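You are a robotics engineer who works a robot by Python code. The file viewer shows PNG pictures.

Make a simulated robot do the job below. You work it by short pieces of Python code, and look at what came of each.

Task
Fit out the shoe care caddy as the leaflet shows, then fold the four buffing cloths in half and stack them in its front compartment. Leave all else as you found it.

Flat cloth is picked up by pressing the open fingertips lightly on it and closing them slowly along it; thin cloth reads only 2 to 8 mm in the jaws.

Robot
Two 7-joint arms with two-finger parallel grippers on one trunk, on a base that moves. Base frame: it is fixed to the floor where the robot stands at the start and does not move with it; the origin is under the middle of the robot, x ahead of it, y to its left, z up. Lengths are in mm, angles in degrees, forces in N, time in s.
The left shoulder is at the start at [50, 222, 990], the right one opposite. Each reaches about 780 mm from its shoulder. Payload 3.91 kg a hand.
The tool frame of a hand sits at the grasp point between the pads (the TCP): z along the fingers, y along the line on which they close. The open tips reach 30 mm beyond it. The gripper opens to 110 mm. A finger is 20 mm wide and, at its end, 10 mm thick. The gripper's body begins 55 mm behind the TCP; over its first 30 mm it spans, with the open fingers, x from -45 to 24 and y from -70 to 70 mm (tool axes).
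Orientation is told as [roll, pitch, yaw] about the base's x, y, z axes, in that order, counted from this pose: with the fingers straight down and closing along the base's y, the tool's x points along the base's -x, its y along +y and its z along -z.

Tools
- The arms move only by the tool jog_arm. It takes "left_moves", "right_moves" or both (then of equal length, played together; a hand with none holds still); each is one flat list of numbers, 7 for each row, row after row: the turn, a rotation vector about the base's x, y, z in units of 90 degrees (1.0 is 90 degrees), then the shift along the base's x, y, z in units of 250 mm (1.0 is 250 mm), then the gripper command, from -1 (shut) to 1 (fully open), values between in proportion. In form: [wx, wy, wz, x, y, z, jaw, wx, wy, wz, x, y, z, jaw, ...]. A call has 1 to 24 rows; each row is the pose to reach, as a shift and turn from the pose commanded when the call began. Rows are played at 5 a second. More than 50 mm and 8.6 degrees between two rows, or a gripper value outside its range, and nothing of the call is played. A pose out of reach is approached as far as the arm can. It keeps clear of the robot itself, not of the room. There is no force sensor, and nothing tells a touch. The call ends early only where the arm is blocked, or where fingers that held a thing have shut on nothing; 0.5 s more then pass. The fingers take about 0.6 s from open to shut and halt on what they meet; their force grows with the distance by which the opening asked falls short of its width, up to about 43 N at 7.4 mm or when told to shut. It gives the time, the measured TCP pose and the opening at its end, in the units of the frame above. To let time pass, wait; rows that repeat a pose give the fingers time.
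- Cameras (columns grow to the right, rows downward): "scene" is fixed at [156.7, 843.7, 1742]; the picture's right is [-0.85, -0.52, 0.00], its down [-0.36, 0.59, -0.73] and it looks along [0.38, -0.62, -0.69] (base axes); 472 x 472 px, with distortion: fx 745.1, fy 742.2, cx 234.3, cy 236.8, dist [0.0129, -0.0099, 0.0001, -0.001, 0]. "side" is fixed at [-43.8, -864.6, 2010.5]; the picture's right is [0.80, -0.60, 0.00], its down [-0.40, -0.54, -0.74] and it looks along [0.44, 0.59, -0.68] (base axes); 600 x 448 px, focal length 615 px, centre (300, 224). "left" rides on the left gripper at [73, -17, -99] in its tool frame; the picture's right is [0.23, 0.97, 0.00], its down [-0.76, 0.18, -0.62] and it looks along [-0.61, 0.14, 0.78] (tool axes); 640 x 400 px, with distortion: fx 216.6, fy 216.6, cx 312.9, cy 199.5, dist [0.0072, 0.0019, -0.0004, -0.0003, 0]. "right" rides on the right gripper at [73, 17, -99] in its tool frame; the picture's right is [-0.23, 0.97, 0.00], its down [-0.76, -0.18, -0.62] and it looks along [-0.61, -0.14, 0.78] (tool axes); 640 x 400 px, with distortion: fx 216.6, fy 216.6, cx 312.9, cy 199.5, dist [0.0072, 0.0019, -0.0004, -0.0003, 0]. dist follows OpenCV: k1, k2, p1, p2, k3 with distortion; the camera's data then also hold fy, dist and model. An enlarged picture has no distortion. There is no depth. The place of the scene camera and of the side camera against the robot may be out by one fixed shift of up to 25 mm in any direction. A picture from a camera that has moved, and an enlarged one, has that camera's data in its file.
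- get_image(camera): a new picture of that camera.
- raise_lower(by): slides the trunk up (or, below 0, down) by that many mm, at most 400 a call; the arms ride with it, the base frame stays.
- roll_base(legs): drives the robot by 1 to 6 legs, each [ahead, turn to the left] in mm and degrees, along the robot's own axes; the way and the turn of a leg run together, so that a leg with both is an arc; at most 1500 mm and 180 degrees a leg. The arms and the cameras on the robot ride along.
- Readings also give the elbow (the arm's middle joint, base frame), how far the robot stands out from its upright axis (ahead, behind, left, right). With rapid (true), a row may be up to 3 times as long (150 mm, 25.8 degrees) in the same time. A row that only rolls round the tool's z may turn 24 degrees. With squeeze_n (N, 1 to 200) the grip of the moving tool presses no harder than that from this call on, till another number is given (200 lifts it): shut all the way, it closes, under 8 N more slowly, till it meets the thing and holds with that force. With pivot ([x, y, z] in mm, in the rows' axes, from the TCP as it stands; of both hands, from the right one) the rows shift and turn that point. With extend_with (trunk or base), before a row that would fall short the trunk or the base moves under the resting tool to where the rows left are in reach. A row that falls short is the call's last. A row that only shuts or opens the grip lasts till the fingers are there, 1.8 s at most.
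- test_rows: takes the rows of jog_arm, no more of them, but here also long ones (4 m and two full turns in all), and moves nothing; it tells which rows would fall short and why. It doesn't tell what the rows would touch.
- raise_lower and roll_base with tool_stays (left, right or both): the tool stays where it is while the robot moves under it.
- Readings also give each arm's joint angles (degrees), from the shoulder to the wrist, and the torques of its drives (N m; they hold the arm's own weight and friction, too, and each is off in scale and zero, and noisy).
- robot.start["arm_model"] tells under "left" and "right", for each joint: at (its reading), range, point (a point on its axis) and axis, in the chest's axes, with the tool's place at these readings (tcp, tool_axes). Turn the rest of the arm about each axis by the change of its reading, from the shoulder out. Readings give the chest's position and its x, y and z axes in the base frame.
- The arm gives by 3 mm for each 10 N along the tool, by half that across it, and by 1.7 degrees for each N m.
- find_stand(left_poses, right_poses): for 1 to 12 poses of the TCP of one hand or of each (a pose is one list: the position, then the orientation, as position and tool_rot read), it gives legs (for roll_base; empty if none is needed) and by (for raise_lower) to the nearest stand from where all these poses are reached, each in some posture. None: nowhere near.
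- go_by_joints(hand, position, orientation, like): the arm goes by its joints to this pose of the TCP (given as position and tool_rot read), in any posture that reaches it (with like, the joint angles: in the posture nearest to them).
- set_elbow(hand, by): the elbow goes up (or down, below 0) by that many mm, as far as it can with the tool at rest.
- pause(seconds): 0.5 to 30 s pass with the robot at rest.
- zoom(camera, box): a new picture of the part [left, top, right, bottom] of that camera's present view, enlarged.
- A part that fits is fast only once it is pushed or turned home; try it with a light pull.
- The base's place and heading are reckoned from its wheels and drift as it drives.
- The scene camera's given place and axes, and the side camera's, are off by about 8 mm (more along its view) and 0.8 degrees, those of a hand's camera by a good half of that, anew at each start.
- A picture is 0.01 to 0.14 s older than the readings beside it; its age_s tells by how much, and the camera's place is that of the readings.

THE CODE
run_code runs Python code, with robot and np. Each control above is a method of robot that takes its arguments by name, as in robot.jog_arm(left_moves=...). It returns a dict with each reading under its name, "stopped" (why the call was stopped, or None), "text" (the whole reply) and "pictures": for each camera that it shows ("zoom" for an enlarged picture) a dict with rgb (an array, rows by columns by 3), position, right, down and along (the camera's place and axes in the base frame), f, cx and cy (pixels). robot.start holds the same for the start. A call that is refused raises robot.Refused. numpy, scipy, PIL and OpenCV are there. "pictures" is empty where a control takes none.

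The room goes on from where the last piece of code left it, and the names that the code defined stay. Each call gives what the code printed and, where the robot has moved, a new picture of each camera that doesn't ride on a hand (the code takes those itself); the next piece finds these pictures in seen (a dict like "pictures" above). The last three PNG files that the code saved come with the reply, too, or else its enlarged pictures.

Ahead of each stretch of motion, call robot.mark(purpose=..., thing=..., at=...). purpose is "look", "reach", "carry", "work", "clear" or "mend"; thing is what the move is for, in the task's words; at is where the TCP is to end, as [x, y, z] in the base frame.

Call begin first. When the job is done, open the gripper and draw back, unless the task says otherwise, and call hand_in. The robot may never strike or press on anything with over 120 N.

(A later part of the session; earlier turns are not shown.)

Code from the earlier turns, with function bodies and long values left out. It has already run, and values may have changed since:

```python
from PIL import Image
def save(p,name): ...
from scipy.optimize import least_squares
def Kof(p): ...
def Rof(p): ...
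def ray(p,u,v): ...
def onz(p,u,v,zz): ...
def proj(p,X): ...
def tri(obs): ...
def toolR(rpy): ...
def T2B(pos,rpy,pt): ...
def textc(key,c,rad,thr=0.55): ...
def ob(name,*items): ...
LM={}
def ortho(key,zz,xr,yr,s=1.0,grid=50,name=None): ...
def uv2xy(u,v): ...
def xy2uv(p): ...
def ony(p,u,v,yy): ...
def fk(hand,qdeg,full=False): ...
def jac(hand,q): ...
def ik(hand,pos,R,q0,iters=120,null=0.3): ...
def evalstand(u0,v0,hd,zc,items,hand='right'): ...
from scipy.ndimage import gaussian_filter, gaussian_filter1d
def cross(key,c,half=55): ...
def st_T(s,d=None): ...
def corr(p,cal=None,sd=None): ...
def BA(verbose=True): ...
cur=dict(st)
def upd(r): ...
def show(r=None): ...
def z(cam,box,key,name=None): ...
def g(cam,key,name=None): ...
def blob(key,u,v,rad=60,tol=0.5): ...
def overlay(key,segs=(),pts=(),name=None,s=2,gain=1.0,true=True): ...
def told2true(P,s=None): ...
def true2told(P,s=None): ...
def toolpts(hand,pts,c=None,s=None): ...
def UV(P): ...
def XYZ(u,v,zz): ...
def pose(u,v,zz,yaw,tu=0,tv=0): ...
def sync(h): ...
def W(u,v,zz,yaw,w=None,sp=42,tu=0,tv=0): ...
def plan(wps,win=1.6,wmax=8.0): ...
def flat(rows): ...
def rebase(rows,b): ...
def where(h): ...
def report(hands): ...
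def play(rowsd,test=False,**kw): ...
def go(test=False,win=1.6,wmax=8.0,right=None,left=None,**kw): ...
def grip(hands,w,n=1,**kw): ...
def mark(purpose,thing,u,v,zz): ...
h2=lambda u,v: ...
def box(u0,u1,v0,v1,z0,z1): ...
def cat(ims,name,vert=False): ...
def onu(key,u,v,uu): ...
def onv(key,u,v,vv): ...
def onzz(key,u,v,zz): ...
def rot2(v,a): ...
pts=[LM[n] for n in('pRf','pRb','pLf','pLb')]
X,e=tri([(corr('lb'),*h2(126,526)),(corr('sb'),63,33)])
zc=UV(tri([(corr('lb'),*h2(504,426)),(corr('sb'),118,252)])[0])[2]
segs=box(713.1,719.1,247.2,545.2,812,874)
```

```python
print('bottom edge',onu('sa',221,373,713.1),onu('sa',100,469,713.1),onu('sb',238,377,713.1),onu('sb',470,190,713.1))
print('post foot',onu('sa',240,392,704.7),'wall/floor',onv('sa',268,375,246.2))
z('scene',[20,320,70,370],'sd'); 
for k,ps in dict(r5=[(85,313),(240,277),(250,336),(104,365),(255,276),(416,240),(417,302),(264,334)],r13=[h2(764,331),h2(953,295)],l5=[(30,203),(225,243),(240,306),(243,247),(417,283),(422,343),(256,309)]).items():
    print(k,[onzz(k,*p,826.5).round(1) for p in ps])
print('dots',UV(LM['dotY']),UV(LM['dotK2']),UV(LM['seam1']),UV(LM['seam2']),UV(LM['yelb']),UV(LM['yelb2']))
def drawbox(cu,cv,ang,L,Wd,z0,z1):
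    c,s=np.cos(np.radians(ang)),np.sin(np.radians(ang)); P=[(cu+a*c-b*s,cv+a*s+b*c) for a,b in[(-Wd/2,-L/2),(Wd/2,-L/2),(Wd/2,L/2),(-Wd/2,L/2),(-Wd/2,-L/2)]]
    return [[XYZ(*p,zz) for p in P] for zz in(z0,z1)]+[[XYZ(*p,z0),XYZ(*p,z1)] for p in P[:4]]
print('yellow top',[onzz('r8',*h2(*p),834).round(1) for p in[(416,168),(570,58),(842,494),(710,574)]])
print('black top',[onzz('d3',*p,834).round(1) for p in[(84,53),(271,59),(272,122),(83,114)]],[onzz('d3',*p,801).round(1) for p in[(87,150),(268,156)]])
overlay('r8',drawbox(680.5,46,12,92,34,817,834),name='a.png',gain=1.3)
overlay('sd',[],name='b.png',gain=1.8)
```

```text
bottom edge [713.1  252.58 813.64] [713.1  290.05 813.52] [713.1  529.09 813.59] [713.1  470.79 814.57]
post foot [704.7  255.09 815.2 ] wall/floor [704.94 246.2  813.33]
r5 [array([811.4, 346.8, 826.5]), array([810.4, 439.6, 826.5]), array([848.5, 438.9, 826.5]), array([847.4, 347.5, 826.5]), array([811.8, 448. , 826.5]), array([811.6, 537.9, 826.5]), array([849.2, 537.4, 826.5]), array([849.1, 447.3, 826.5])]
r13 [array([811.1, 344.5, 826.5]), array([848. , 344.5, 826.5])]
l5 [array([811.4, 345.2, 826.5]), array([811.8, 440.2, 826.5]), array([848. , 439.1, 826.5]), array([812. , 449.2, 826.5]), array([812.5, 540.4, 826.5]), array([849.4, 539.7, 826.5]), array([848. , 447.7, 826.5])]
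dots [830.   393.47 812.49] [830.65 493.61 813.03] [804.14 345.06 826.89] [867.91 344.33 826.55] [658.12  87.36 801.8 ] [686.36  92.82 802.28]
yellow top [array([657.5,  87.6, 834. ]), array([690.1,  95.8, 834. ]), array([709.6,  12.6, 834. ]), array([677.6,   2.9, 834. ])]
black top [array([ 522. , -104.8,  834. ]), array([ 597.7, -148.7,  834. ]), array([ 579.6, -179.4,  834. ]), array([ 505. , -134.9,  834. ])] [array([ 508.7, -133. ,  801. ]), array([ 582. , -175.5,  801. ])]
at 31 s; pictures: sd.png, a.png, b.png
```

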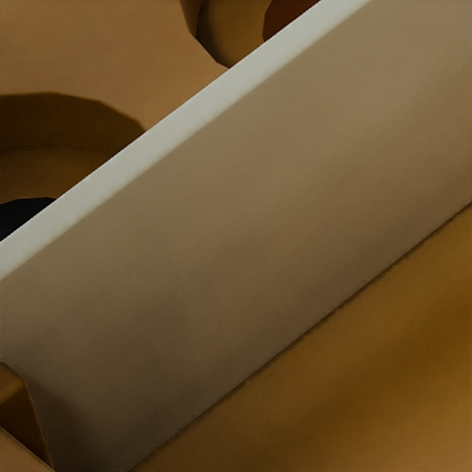

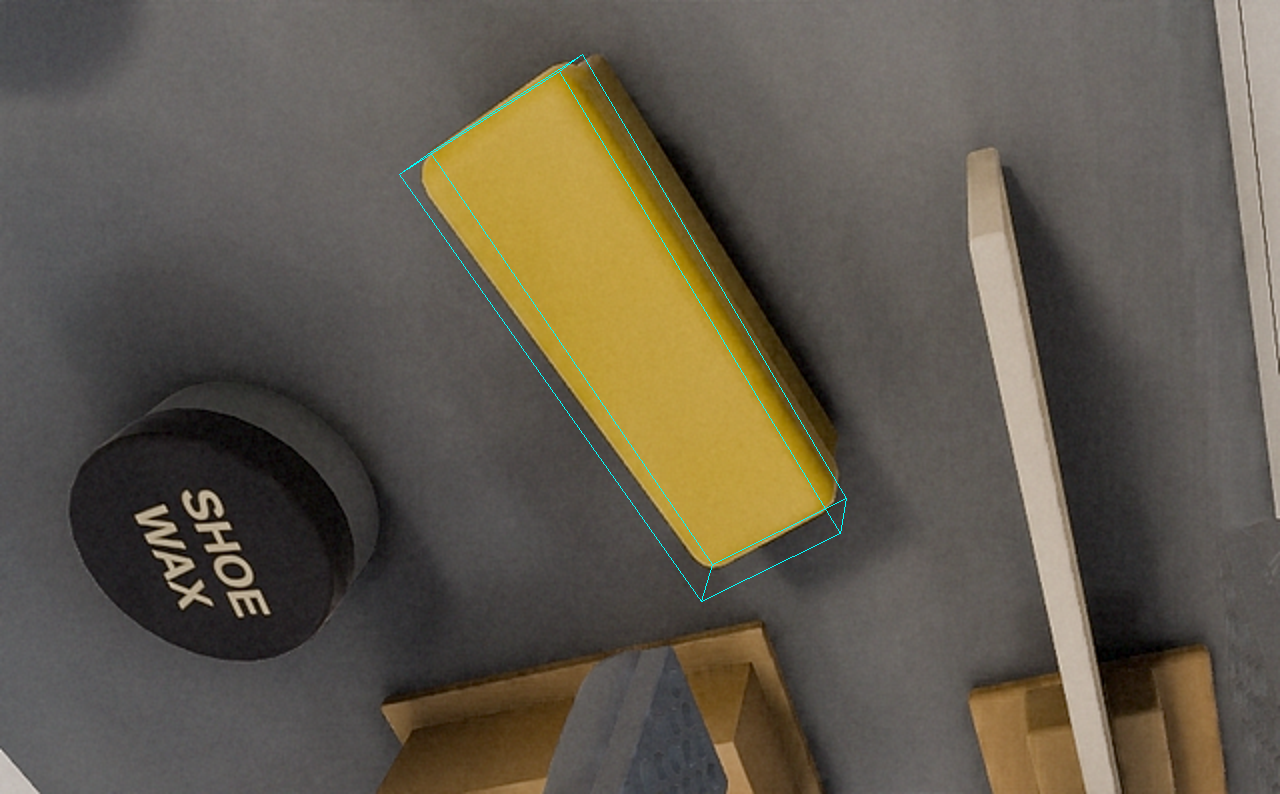

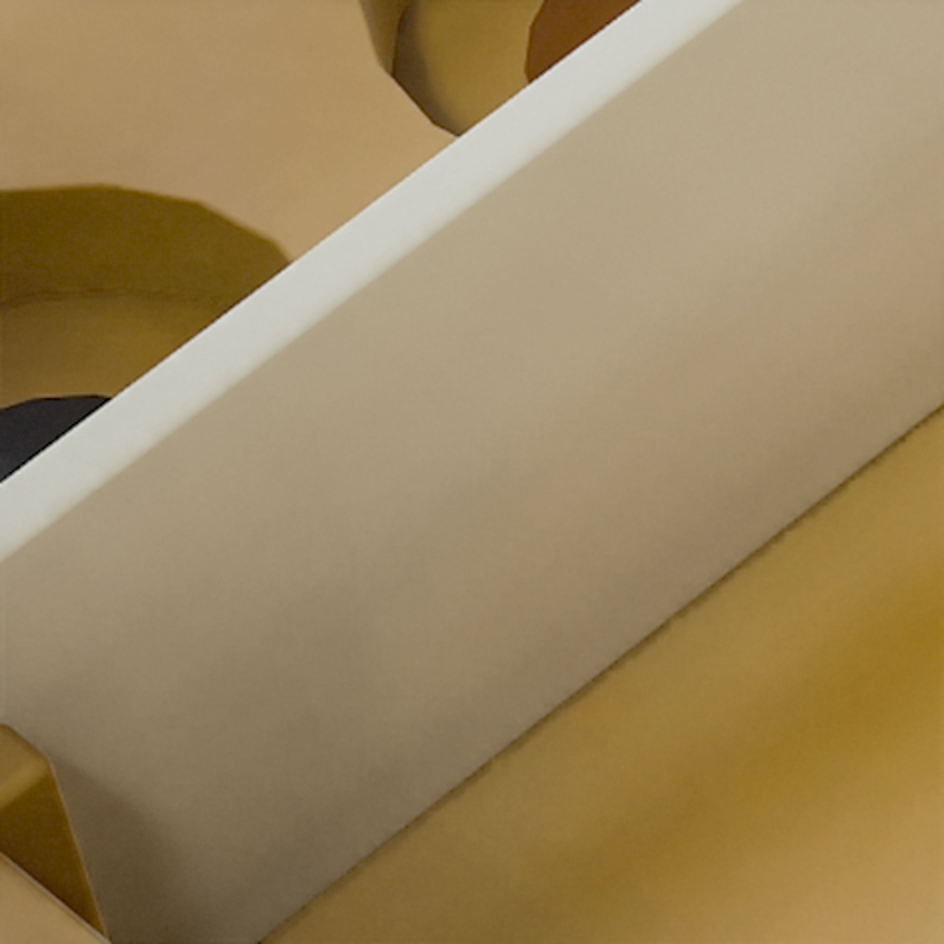

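```python
mark('work','divider',717.35,397.1,872)
go(right=[W(717.35,397.1,873,-90.1,sp=6,tu=-9.4)],win=1.0)
print(cur['right_joint torques'])
z('scene',[130,225,190,285],'sa'); z('scene',[0,325,60,385],'sb')
cat([overlay('sa',segs,pts,gain=1.6,s=1),overlay('sb',segs,pts,gain=1.6,s=1)],'c.png')
```

```text
NOTE ["right joints allow a turn about the tool's z of: [200.0, -160.0]"]
right uvz [717.4 396.8 873. ] rpy [  0.2  -9.2 -90.1] w 5.3 meas-cmd [ 0.  -0.3  0. ] q [ 108    9 -115   95  -75   77  -11] elb [ 638.  179. 1165.] t 31.4
[12.16, 2.86, 5.01, -2.33, 0.24, 0.13, -0.16]
at 31 s; pictures: scene, side, sa.png, sb.png, c.png
```

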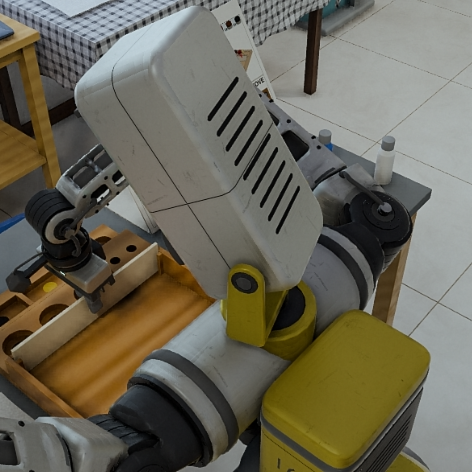

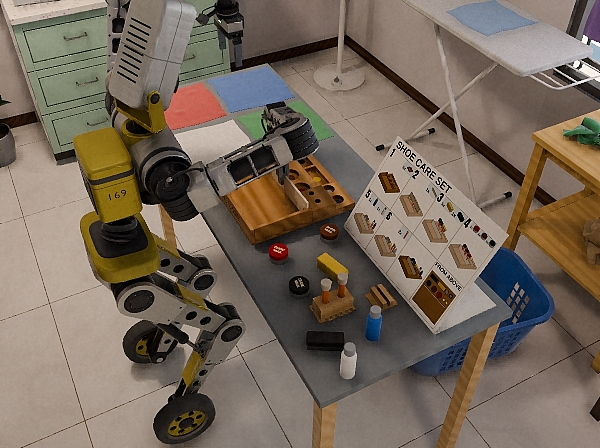

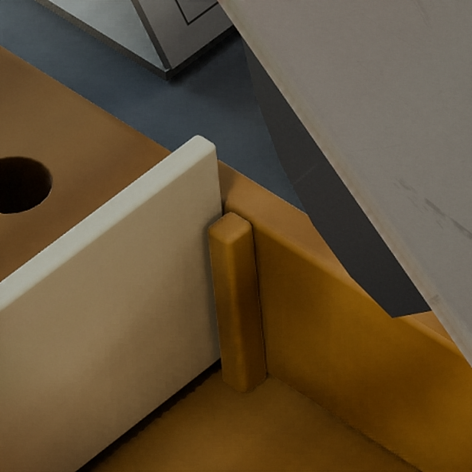

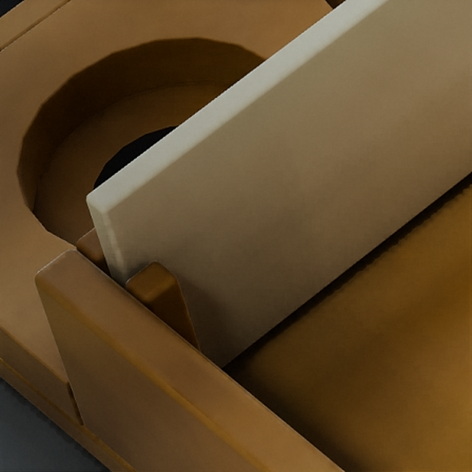

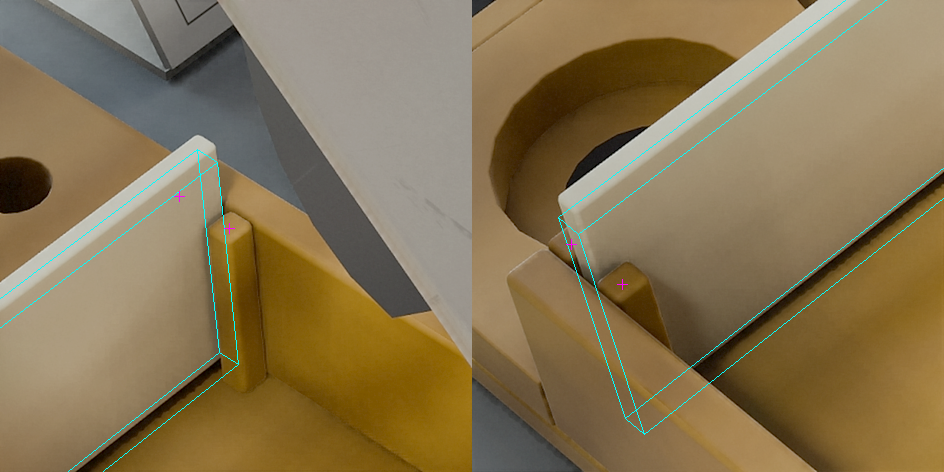

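```python
mark('work','divider',717.35,397.1,868)
go(right=[W(717.35,397.1,844,-90.1,sp=7,tu=-9.4)],win=1.0)
print(cur['right_joint torques'])
z('scene',[130,225,190,285],'sa'); z('scene',[0,325,60,385],'sb')
i1=[overlay('sa',segs,pts,gain=1.6,s=1),overlay('sb',segs,pts,gain=1.6,s=1)]
cat(i1,'c.png')
```

```text
NOTE ["right joints allow a turn about the tool's z of: [200.0, -160.0]", 'stopped in row 5 (right hand): the arm was blocked; the commanded pose is now the measured one']
STOPPED stopped in row 5 (right hand): the arm was blocked; the commanded pose is now the measured one
right uvz [717.7 397.7 864.9] rpy [  0.1  -9.2 -90. ] w 5.3 meas-cmd [0. 0. 0.] q [ 107    9 -115   95  -76   76  -11] elb [ 640.  180. 1159.] t 33.0
[10.76, 2.47, 4.23, -3.03, -0.5, -0.27, -0.03]
at 33 s; pictures: scene, side, sa.png, sb.png, c.png
```

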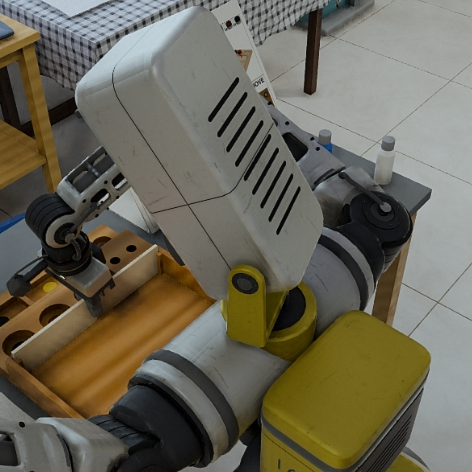

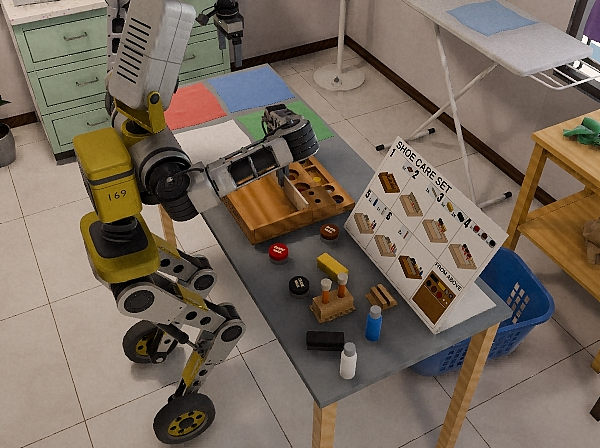

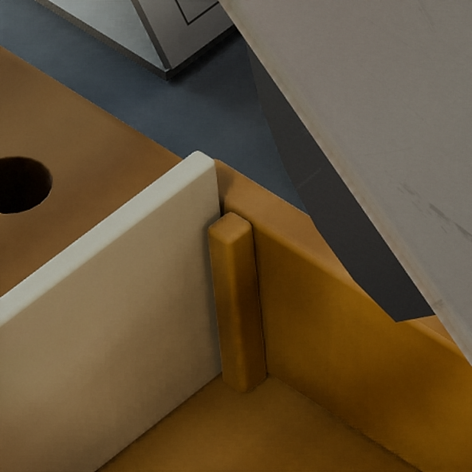

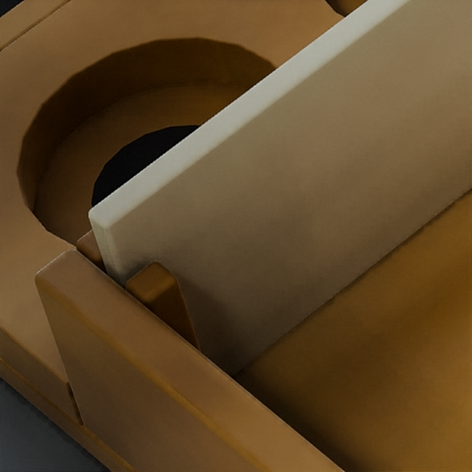

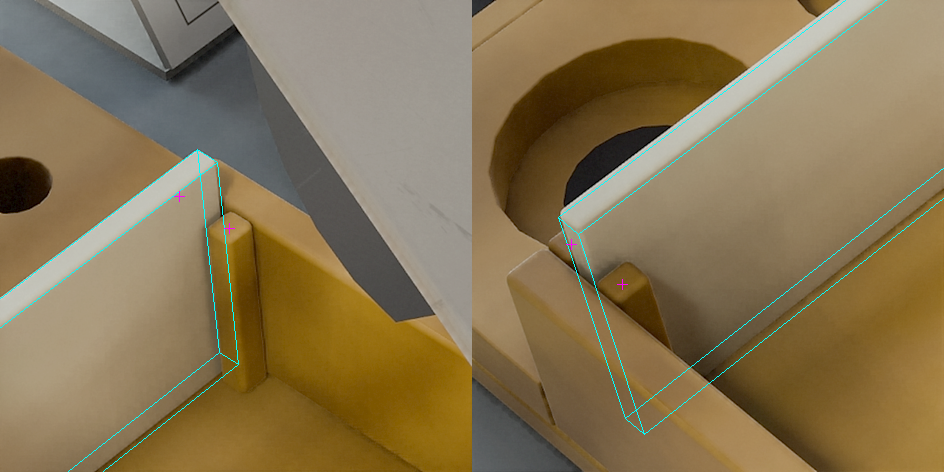

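```python
mark('clear','divider',717,397,925)
grip('right',26)
mark('reach','yellow brush',683.7,49.7,848)
go(right=[W(717.5,397,922,-90,30,sp=30,tu=-5),W(705,300,935,-86,50),W(683.7,55,905,-76.5,56)])
g('right','R6'); z('right',[220,40,430,200],'r14')
sg=drawbox(683.7,49.7,13.5,86,33,818,834)
cat([overlay('r14',sg,gain=1.3),],'a.png')
cat([overlay('d1',sg,gain=1.3).crop((550,320,1000,720)),overlay('s3',sg,gain=1.3).crop((130,480,480,880)),overlay('r1',sg,gain=1.5).crop((430,400,860,794))],'b.png')
```

```text
NOTE ["right joints allow a turn about the tool's z of: [200.0, -160.0]"]
right uvz [719.3 397.3 864. ] rpy [  0.1  -9.2 -90.1] w 26.2 meas-cmd [ 1.7 -0.4 -0.9] q [ 107    9 -115   94  -76   76  -11] elb [ 640.  180. 1159.] t 33.5
NOTE ["right joints allow a turn about the tool's z of: [240.0, -100.0]"]
right uvz [684.7  54.6 903.7] rpy [  0.2   0.  -76.4] w 55.2 meas-cmd [ 1.  -0.4 -1.3] q [ 118   78 -119  113  -85   86  -70] elb [ 427.  -76. 1110.] t 36.4
at 36 s; pictures: scene, side, r14.png, a.png, b.png
```

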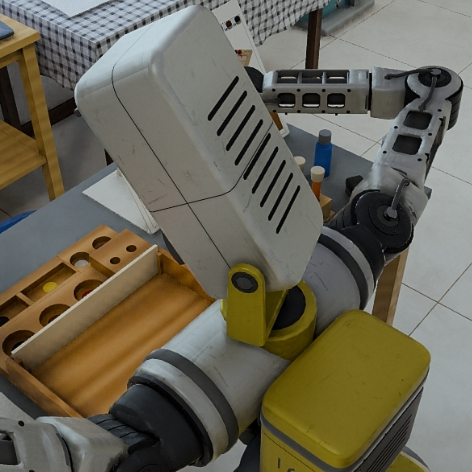

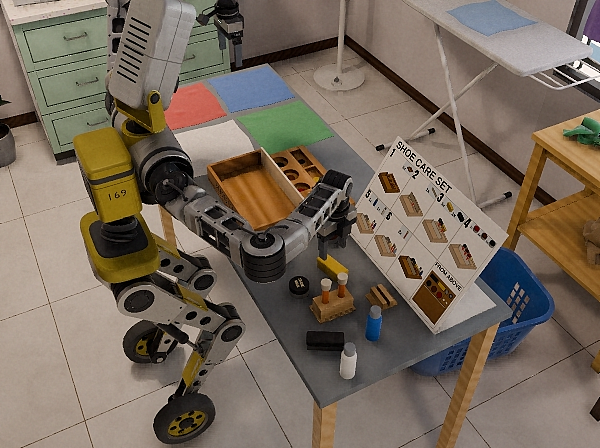

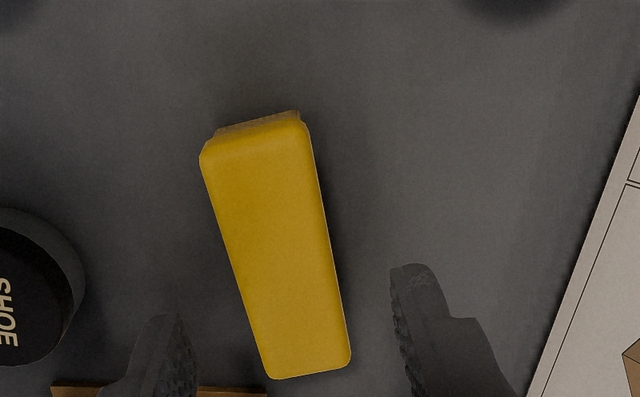

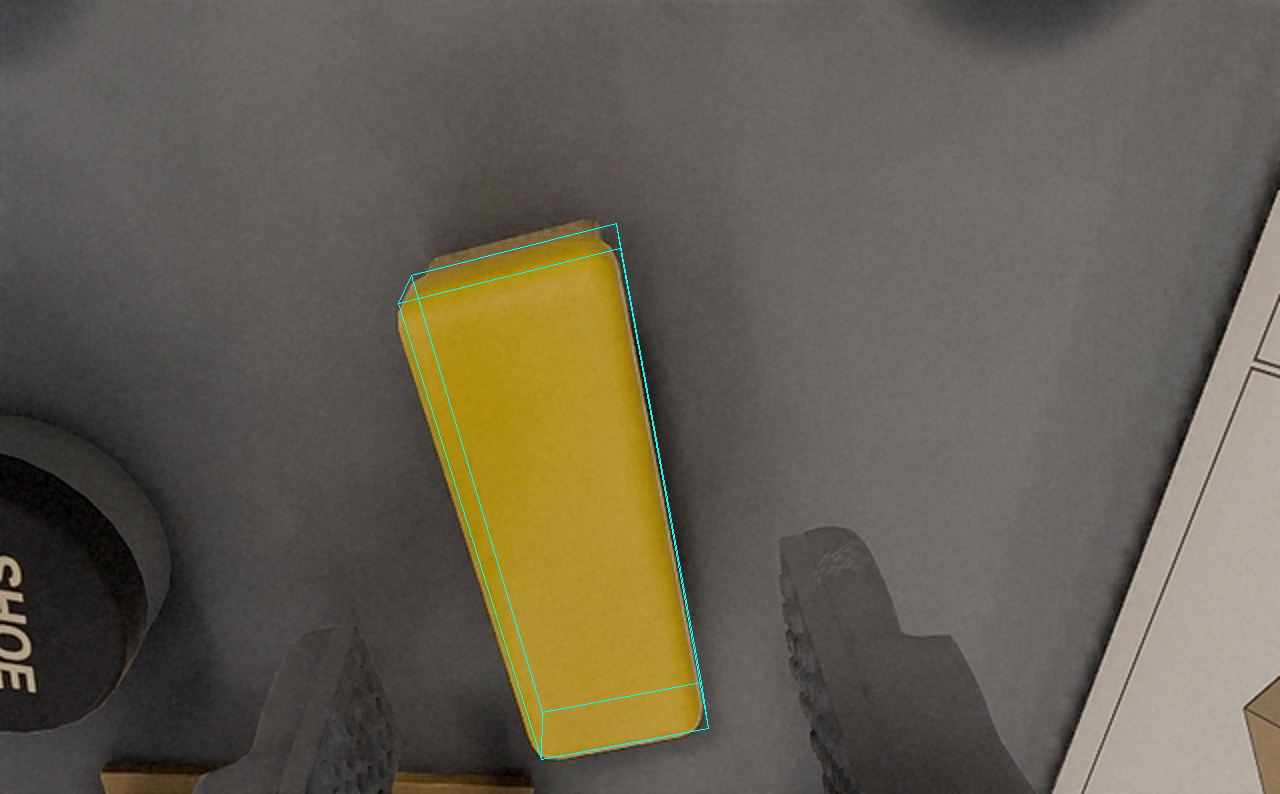

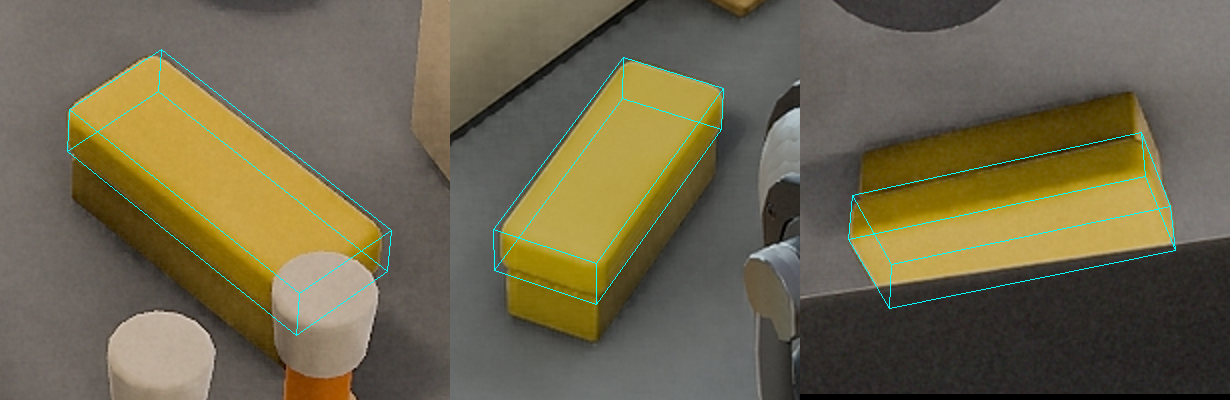

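```python
sync('right')
go(right=[W(683.1,49.5,849,-76.5,50,sp=22)])
grip('right',0,squeeze_n=25)
mark('carry','yellow brush',830,392.3,860)
go(right=[W(686,55,900,-77,sp=30),W(720,130,938,-80),W(825,370,925,-90),W(830,392.3,879,-90,sp=25)])
g('right','R7'); z('right',[220,40,430,220],'r15'); z('scene',[10,250,100,340],'sa')
pk=[drawbox(829.8,392.0,0,94.5,37,812.5,826.5)[1],drawbox(830.3,493.6,0,92,37,812.5,826.5)[1]]
P,e=where('right'); sg=drawbox(P[0],P[1],0,85,32,P[2]-47.5,P[2]-15.5)
overlay('r15',pk+sg,gain=1.3,name='a.png'); overlay('sa',pk+sg,gain=1.5,name='b.png')
```

```text
NOTE ["right joints allow a turn about the tool's z of: [240.0, -100.0]"]
right uvz [683.4  49.5 849.4] rpy [  0.    0.  -76.5] w 49.0 meas-cmd [0.3 0.  0.4] q [ 111   77 -122  112  -90   78  -70] elb [ 430.  -76. 1099.] t 37.7
NOTE ["right joints allow a turn about the tool's z of: [240.0, -100.0]"]
right uvz [683.4  49.7 848.6] rpy [  0.    0.  -76.4] w 32.9 meas-cmd [ 0.3  0.2 -0.4] q [ 111   77 -122  112  -90   78  -70] elb [ 430.  -76. 1099.] t 38.7
NOTE ["right joints allow a turn about the tool's z of: [220.0, -130.0]"]
right uvz [830.8 393.4 879.2] rpy [ -0.1   0.1 -90. ] w 32.9 meas-cmd [0.8 1.1 0.2] q [ 101    8 -112   67  -71   76  -36] elb [ 647.  185. 1131.] t 41.9
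at 42 s; pictures: scene, side, sa.png, a.png, b.png
```

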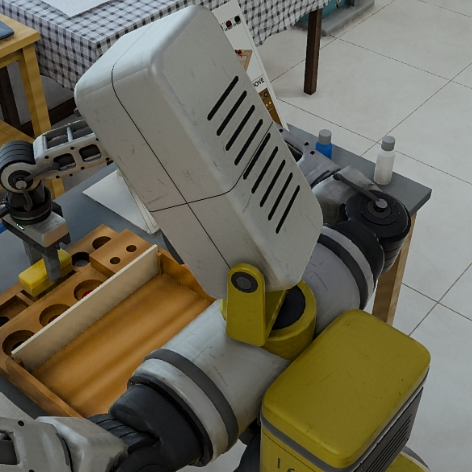

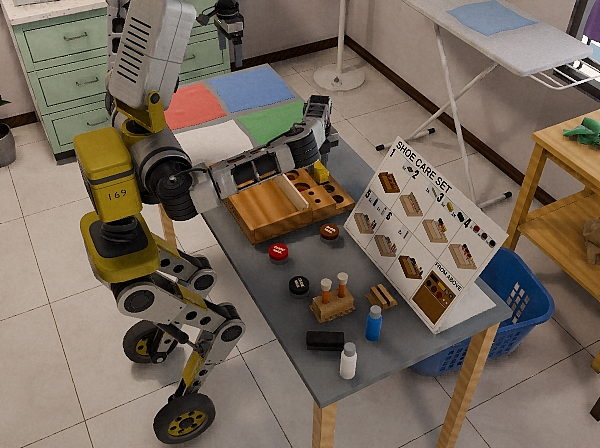

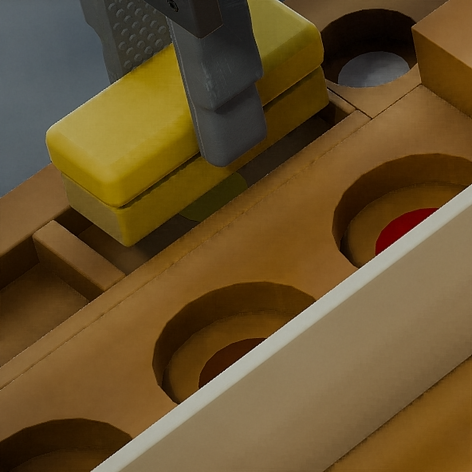

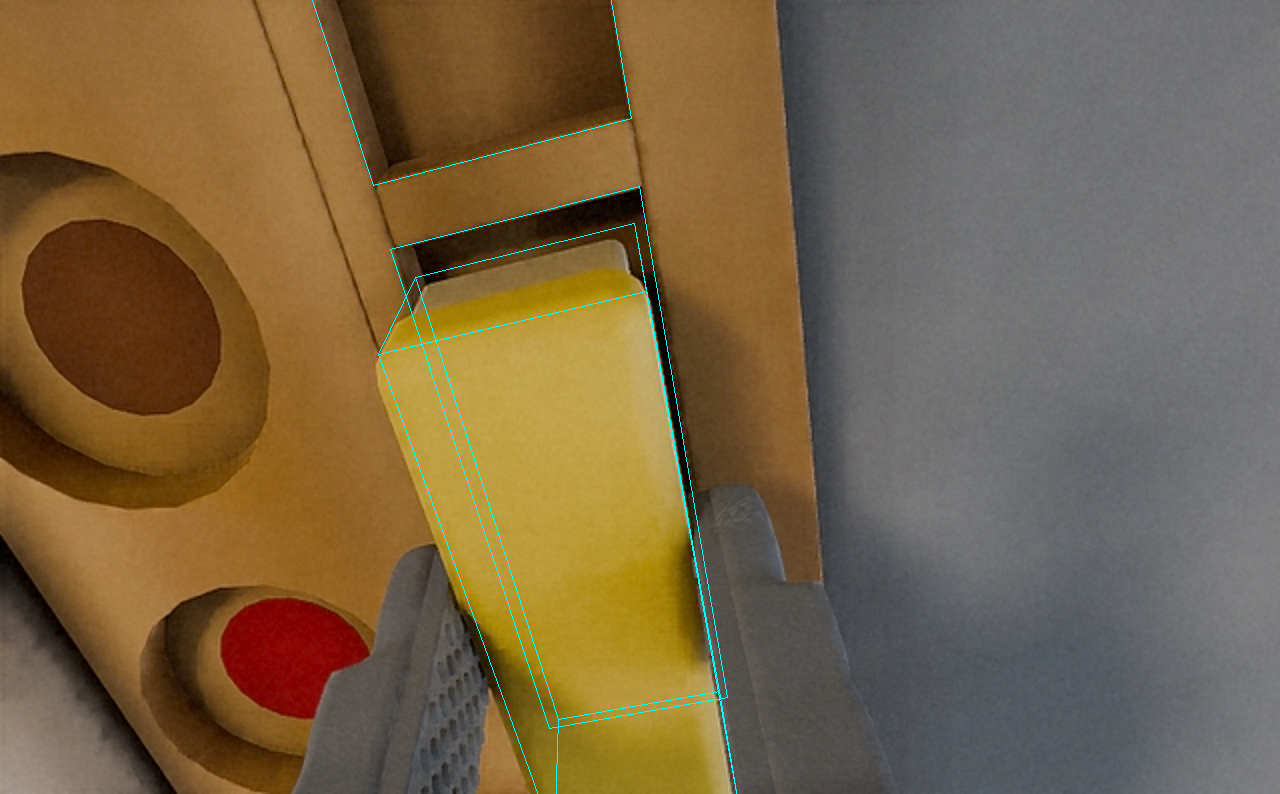

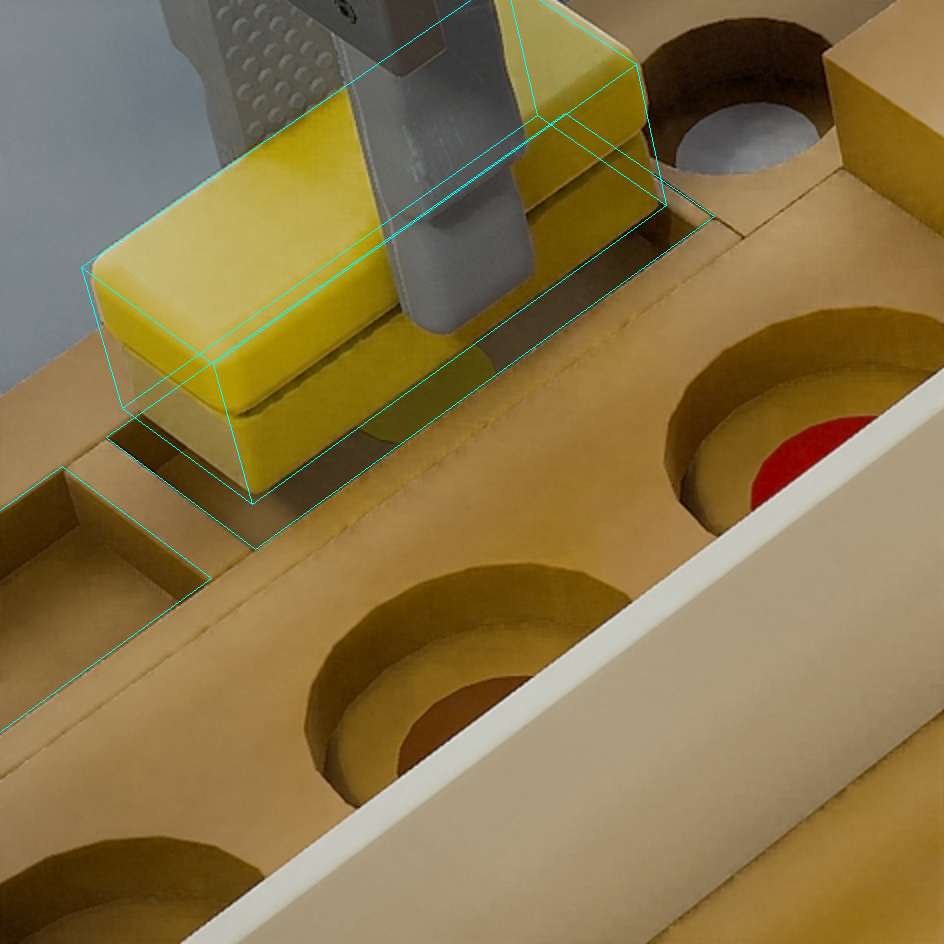

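```python
go(right=[W(829.3,391.8,858.5,-90,sp=10)],win=1.0)
mark('clear','yellow brush',829,392,915)
grip('right',50)
mark('reach','black brush',551,-142,850)
go(right=[W(829,390,905,-90,sp=35),W(770,280,950,-80,56),W(565,-115,965,-35),W(551,-142,925,-30.5,sp=30)])
g('right','R8'); z('right',[200,40,450,220],'r16'); z('scene',[10,250,100,340],'sa')
sg=drawbox(551,-142,59.5,85,33,819.5,833.5)
overlay('r16',sg,gain=2,name='a.png'); overlay('d3',sg,gain=2,name='b.png',s=1)
```

```text
NOTE ["right joints allow a turn about the tool's z of: [220.0, -130.0]"]
right uvz [829.7 392.6 860.6] rpy [  0.    0.1 -90. ] w 32.9 meas-cmd [0.4 0.8 2.1] q [  99    8 -112   67  -73   74  -35] elb [ 648.  186. 1121.] t 42.8
NOTE ["right joints allow a turn about the tool's z of: [220.0, -130.0]"]
right uvz [829.7 392.5 858.4] rpy [  0.    0.1 -90. ] w 49.9 meas-cmd [ 0.4  0.7 -0.1] q [  99    8 -113   67  -73   74  -35] elb [ 648.  186. 1120.] t 43.4
NOTE ["right joints allow a turn about the tool's z of: [330.0, -10.0]"]
right uvz [ 551.4 -141.9  924.7] rpy [  0.1   0.  -30.8] w 55.0 meas-cmd [ 0.4  0.1 -0.3] q [ 106  110  -94  103  -93  102 -157] elb [ 269.  -74. 1055.] t 47.6
at 48 s; pictures: scene, side, sa.png, a.png, b.png
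```

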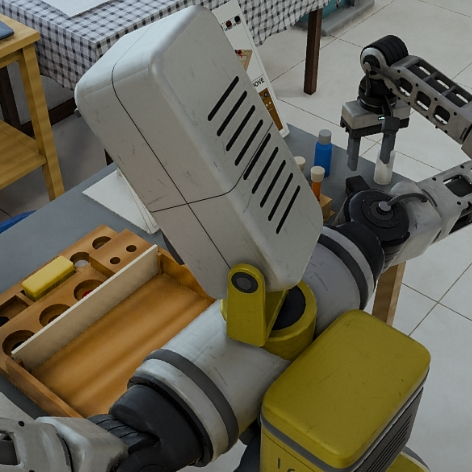

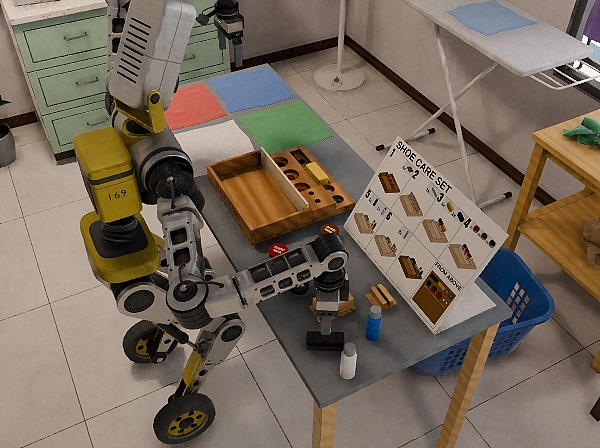

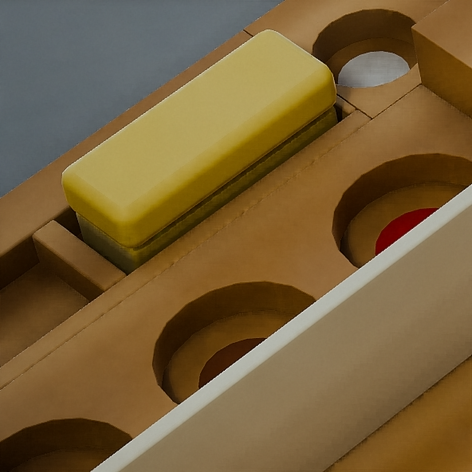

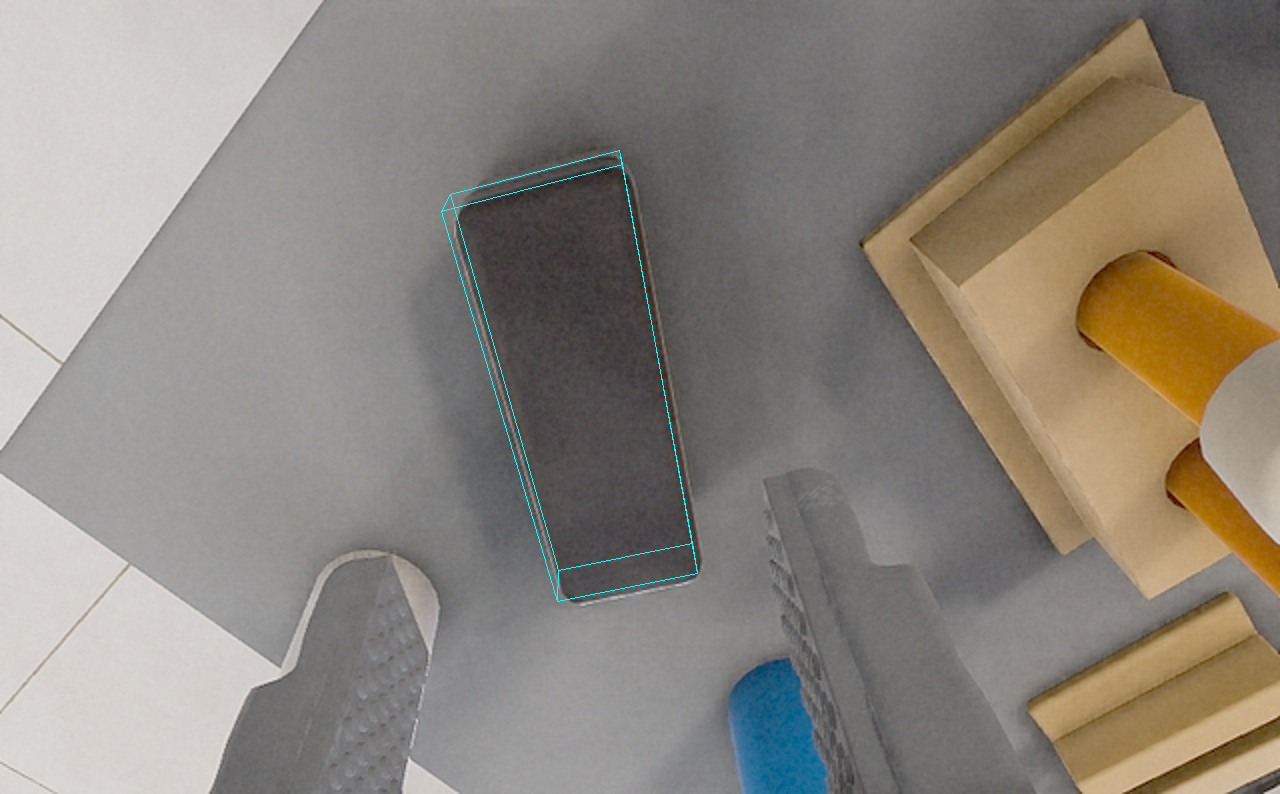

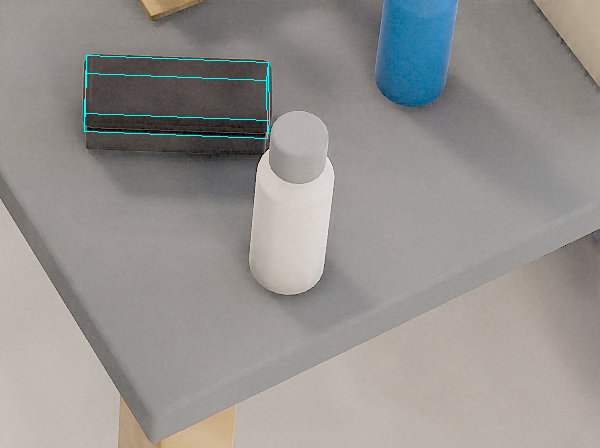

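```python
go(right=[W(552.8,-141.0,850,-30.5,50,sp=25)])
grip('right',0)
mark('carry','black brush',830.3,493.6,861)
rows=plan({'right':[W(553,-140,965,-33,sp=40),W(600,-40,972,-45),W(760,280,945,-80),W(828,475,920,-90),W(829.9,492.8,880,-90,sp=25)]})
play(rows,test=True); play(rows)
g('right','R9'); z('right',[220,40,430,220],'r17'); z('scene',[0,270,90,360],'sa')
P,e=where('right'); sg=drawbox(P[0],P[1],0,85,32,P[2]-48.5,P[2]-16.5)
overlay('r17',pk+sg,gain=1.5,name='a.png'); overlay('sa',pk+sg,gain=1.5,name='b.png',s=1)
```

```text
NOTE ["right joints allow a turn about the tool's z of: [330.0, -10.0]"]
right uvz [ 552.7 -140.7  849.8] rpy [  0.    0.1 -30.3] w 52.0 meas-cmd [-0.1  0.3 -0.2] q [ 102  111 -105  103  -95   88 -157] elb [ 264.  -72. 1055.] t 49.0
NOTE ["right joints allow a turn about the tool's z of: [330.0, -10.0]"]
right uvz [ 552.6 -140.6  849.9] rpy [  0.    0.1 -30.7] w 32.9 meas-cmd [-0.2  0.4 -0.1] q [ 102  111 -105  103  -95   88 -157] elb [ 264.  -72. 1055.] t 50.2
23 rows; every row is in reach
NOTE ["right joints allow a turn about the tool's z of: [200.0, -130.0]"]
right uvz [830.3 493.  879.9] rpy [ -0.3  -0.1 -89.9] w 32.9 meas-cmd [ 0.4  0.2 -0.1] q [ 90 -10 -93  45 -88  88 -35] elb [ 644.  280. 1079.] t 55.1
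at 55 s; pictures: scene, side, sa.png, a.png, b.png
```

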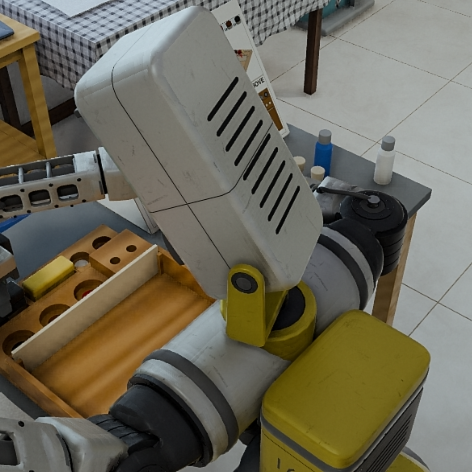

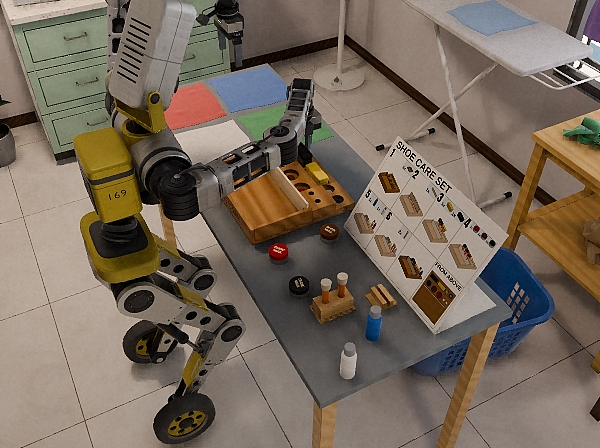

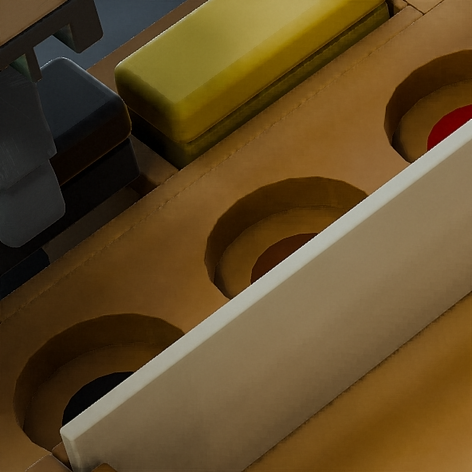

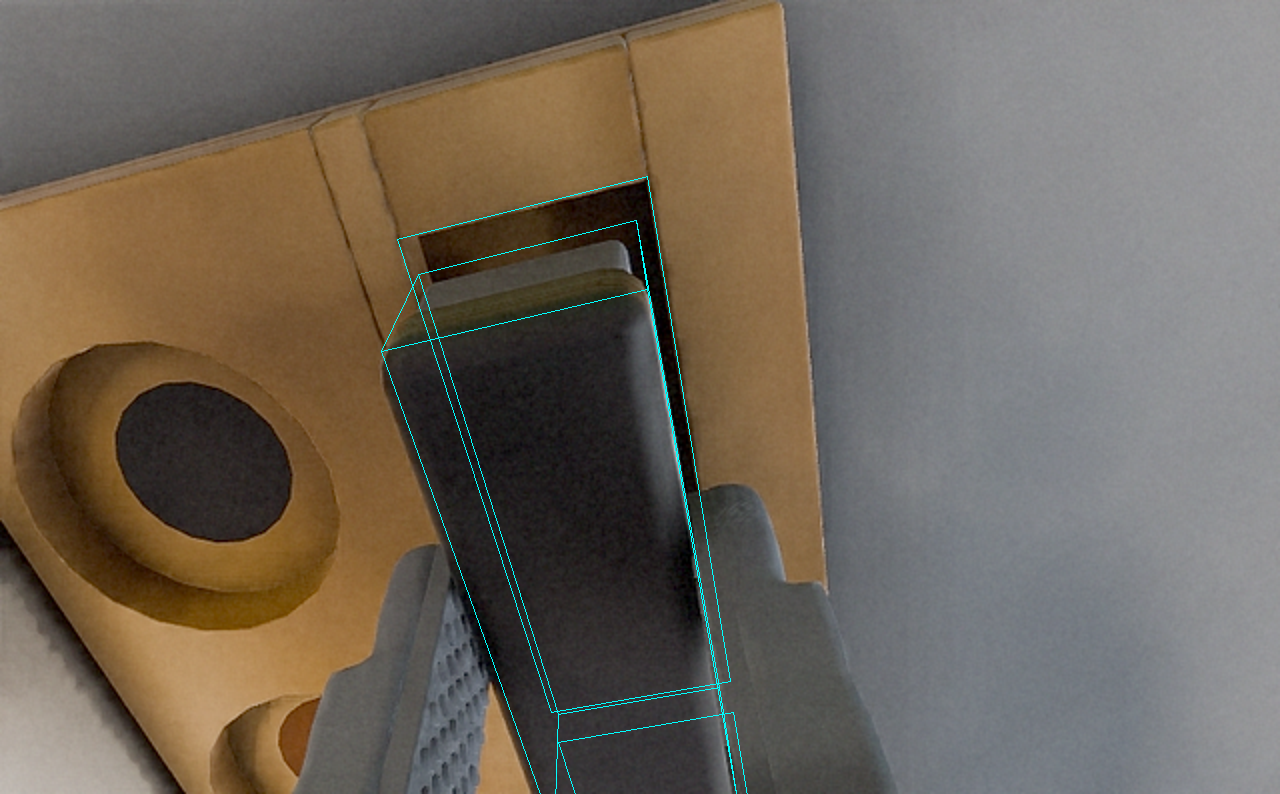

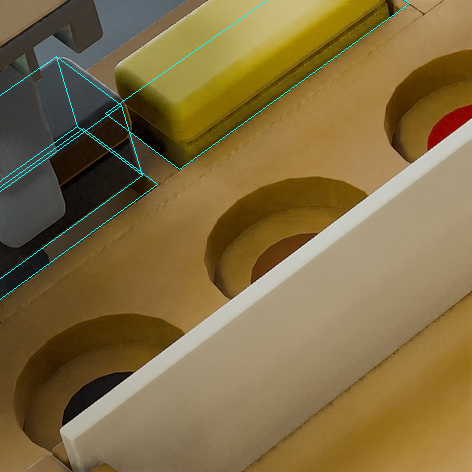

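```python
go(right=[W(830.0,493.2,860.5,-90,sp=10)],win=1.0)
mark('clear','black brush',830,493,915)
grip('right',50)
from scipy.ndimage import map_coordinates
def circ(cu,cv,r,zz,n=48): return [XYZ(cu+r*np.cos(a),cv+r*np.sin(a),zz) for a in np.linspace(0,2*np.pi,n+1)]
def fitcirc(key,cu,cv,r,zz,arc=(0,360),rng=3.0,fixr=False,pr=True):
    q=corr(key); im=gaussian_filter(np.asarray(q['rgb']).astype(float)**0.7,(0.8,0.8,0)); P=[]
    for it in range(2):
        P=[]
        for a in np.radians(np.linspace(arc[0],arc[1],60)):
            rs=np.linspace(r-rng,r+rng,61); uv=proj(q,[XYZ(cu+x*np.cos(a),cv+x*np.sin(a),zz) for x in rs])
            if uv.min()<1 or uv[:,0].max()>im.shape[1]-2 or uv[:,1].max()>im.shape[0]-2: continue
            pf=np.stack([map_coordinates(im[...,c],[uv[:,1],uv[:,0]],order=1) for c in range(3)],1)
            gd=np.linalg.norm(np.gradient(gaussian_filter1d(pf,1.5,axis=0),axis=0),axis=1); i=gd[2:-2].argmax()+2
            P.append((cu+rs[i]*np.cos(a),cv+rs[i]*np.sin(a)))
        P=np.array(P); r0=r
        s=least_squares(lambda x:np.append(np.hypot(P[:,0]-x[0],P[:,1]-x[1])-x[2],(x[2]-r0)*(100 if fixr else 0)),[cu,cv,r],loss='cauchy',f_scale=0.25)
        cu,cv,r=s.x; rng=min(rng,1.5)
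    if pr: print(key,'circle',s.x.round(2),'z',zz,'med',np.median(np.abs(s.fun)).round(2))
    return s.x
for n,ks in[('dotR',['r4','r5','r13','l4']),('dotB',['r4','r5','l4','l5']),('dotK',['r5','r17','l5'])]:
    c=UV(LM[n]); print(n,c)
    for k in ks: fitcirc(k,c[0],c[1],28,826.6)
ims=[]
for n,ks in[('redT',['r1','r10','s4']),('blkT',['r1','r8','d1']),('brnT',['r6','s4','d1'])]:
    c=UV(LM[n]); print(n,c)
    for k in ks:
        I=overlay(k,[circ(c[0],c[1],25.5,c[2]-1),circ(c[0],c[1],25.5,c[2]-14),circ(c[0],c[1],24.5,801.5)],gain=1.6); p=proj(corr(k),[LM[n]])[0]*2
        h_=320 if k=='r10' else 200
        ims.append(I.crop((int(p[0]-h_),int(p[1]-h_),int(p[0]+h_),int(p[1]+h_))).resize((400,400)))
I=Image.new('RGB',(1200,1200))
for i,m in enumerate(ims): I.paste(m,(i%3*400,i//3*400))
I.save('a.png')
```

```text
NOTE ["right joints allow a turn about the tool's z of: [200.0, -130.0]"]
right uvz [830.9 493.8 862. ] rpy [ -0.3   0.  -89.9] w 32.9 meas-cmd [0.9 0.6 1.5] q [ 88 -11 -94  44 -88  87 -36] elb [ 644.  282. 1069.] t 55.9
NOTE ["right joints allow a turn about the tool's z of: [200.0, -130.0]"]
right uvz [830.9 493.9 860.8] rpy [ -0.2   0.  -89.9] w 49.9 meas-cmd [0.9 0.7 0.3] q [ 88 -10 -94  44 -89  86 -36] elb [ 644.  282. 1069.] t 56.5
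dotR [759.52 363.95 812.96]
r4 circle [760.18 363.76  27.31] z 826.6 med 0.08
r5 circle [760.13 363.77  27.28] z 826.6 med 0.12
r13 circle [759.82 363.69  27.24] z 826.6 med 0.11
l4 circle [759.94 363.93  27.33] z 826.6 med 0.11
dotB [760.18 435.71 812.71]
r4 circle [760.43 435.65  27.32] z 826.6 med 0.08
r5 circle [760.38 435.63  27.3 ] z 826.6 med 0.08
l4 circle [760.24 436.01  27.38] z 826.6 med 0.1
l5 circle [760.2  436.    27.36] z 826.6 med 0.11
dotK [760.57 508.09 812.23]
r5 circle [760.61 507.47  27.32] z 826.6 med 0.14
r17 circle [760.57 508.11  27.27] z 826.6 med 0.12
l5 circle [760.5  508.01  27.39] z 826.6 med 0.13
redT [583.37 162.79 832.86]
blkT [577.05  33.68 832.68]
brnT [742.09 166.73 832.85]
at 57 s; pictures: scene, side, a.png
```

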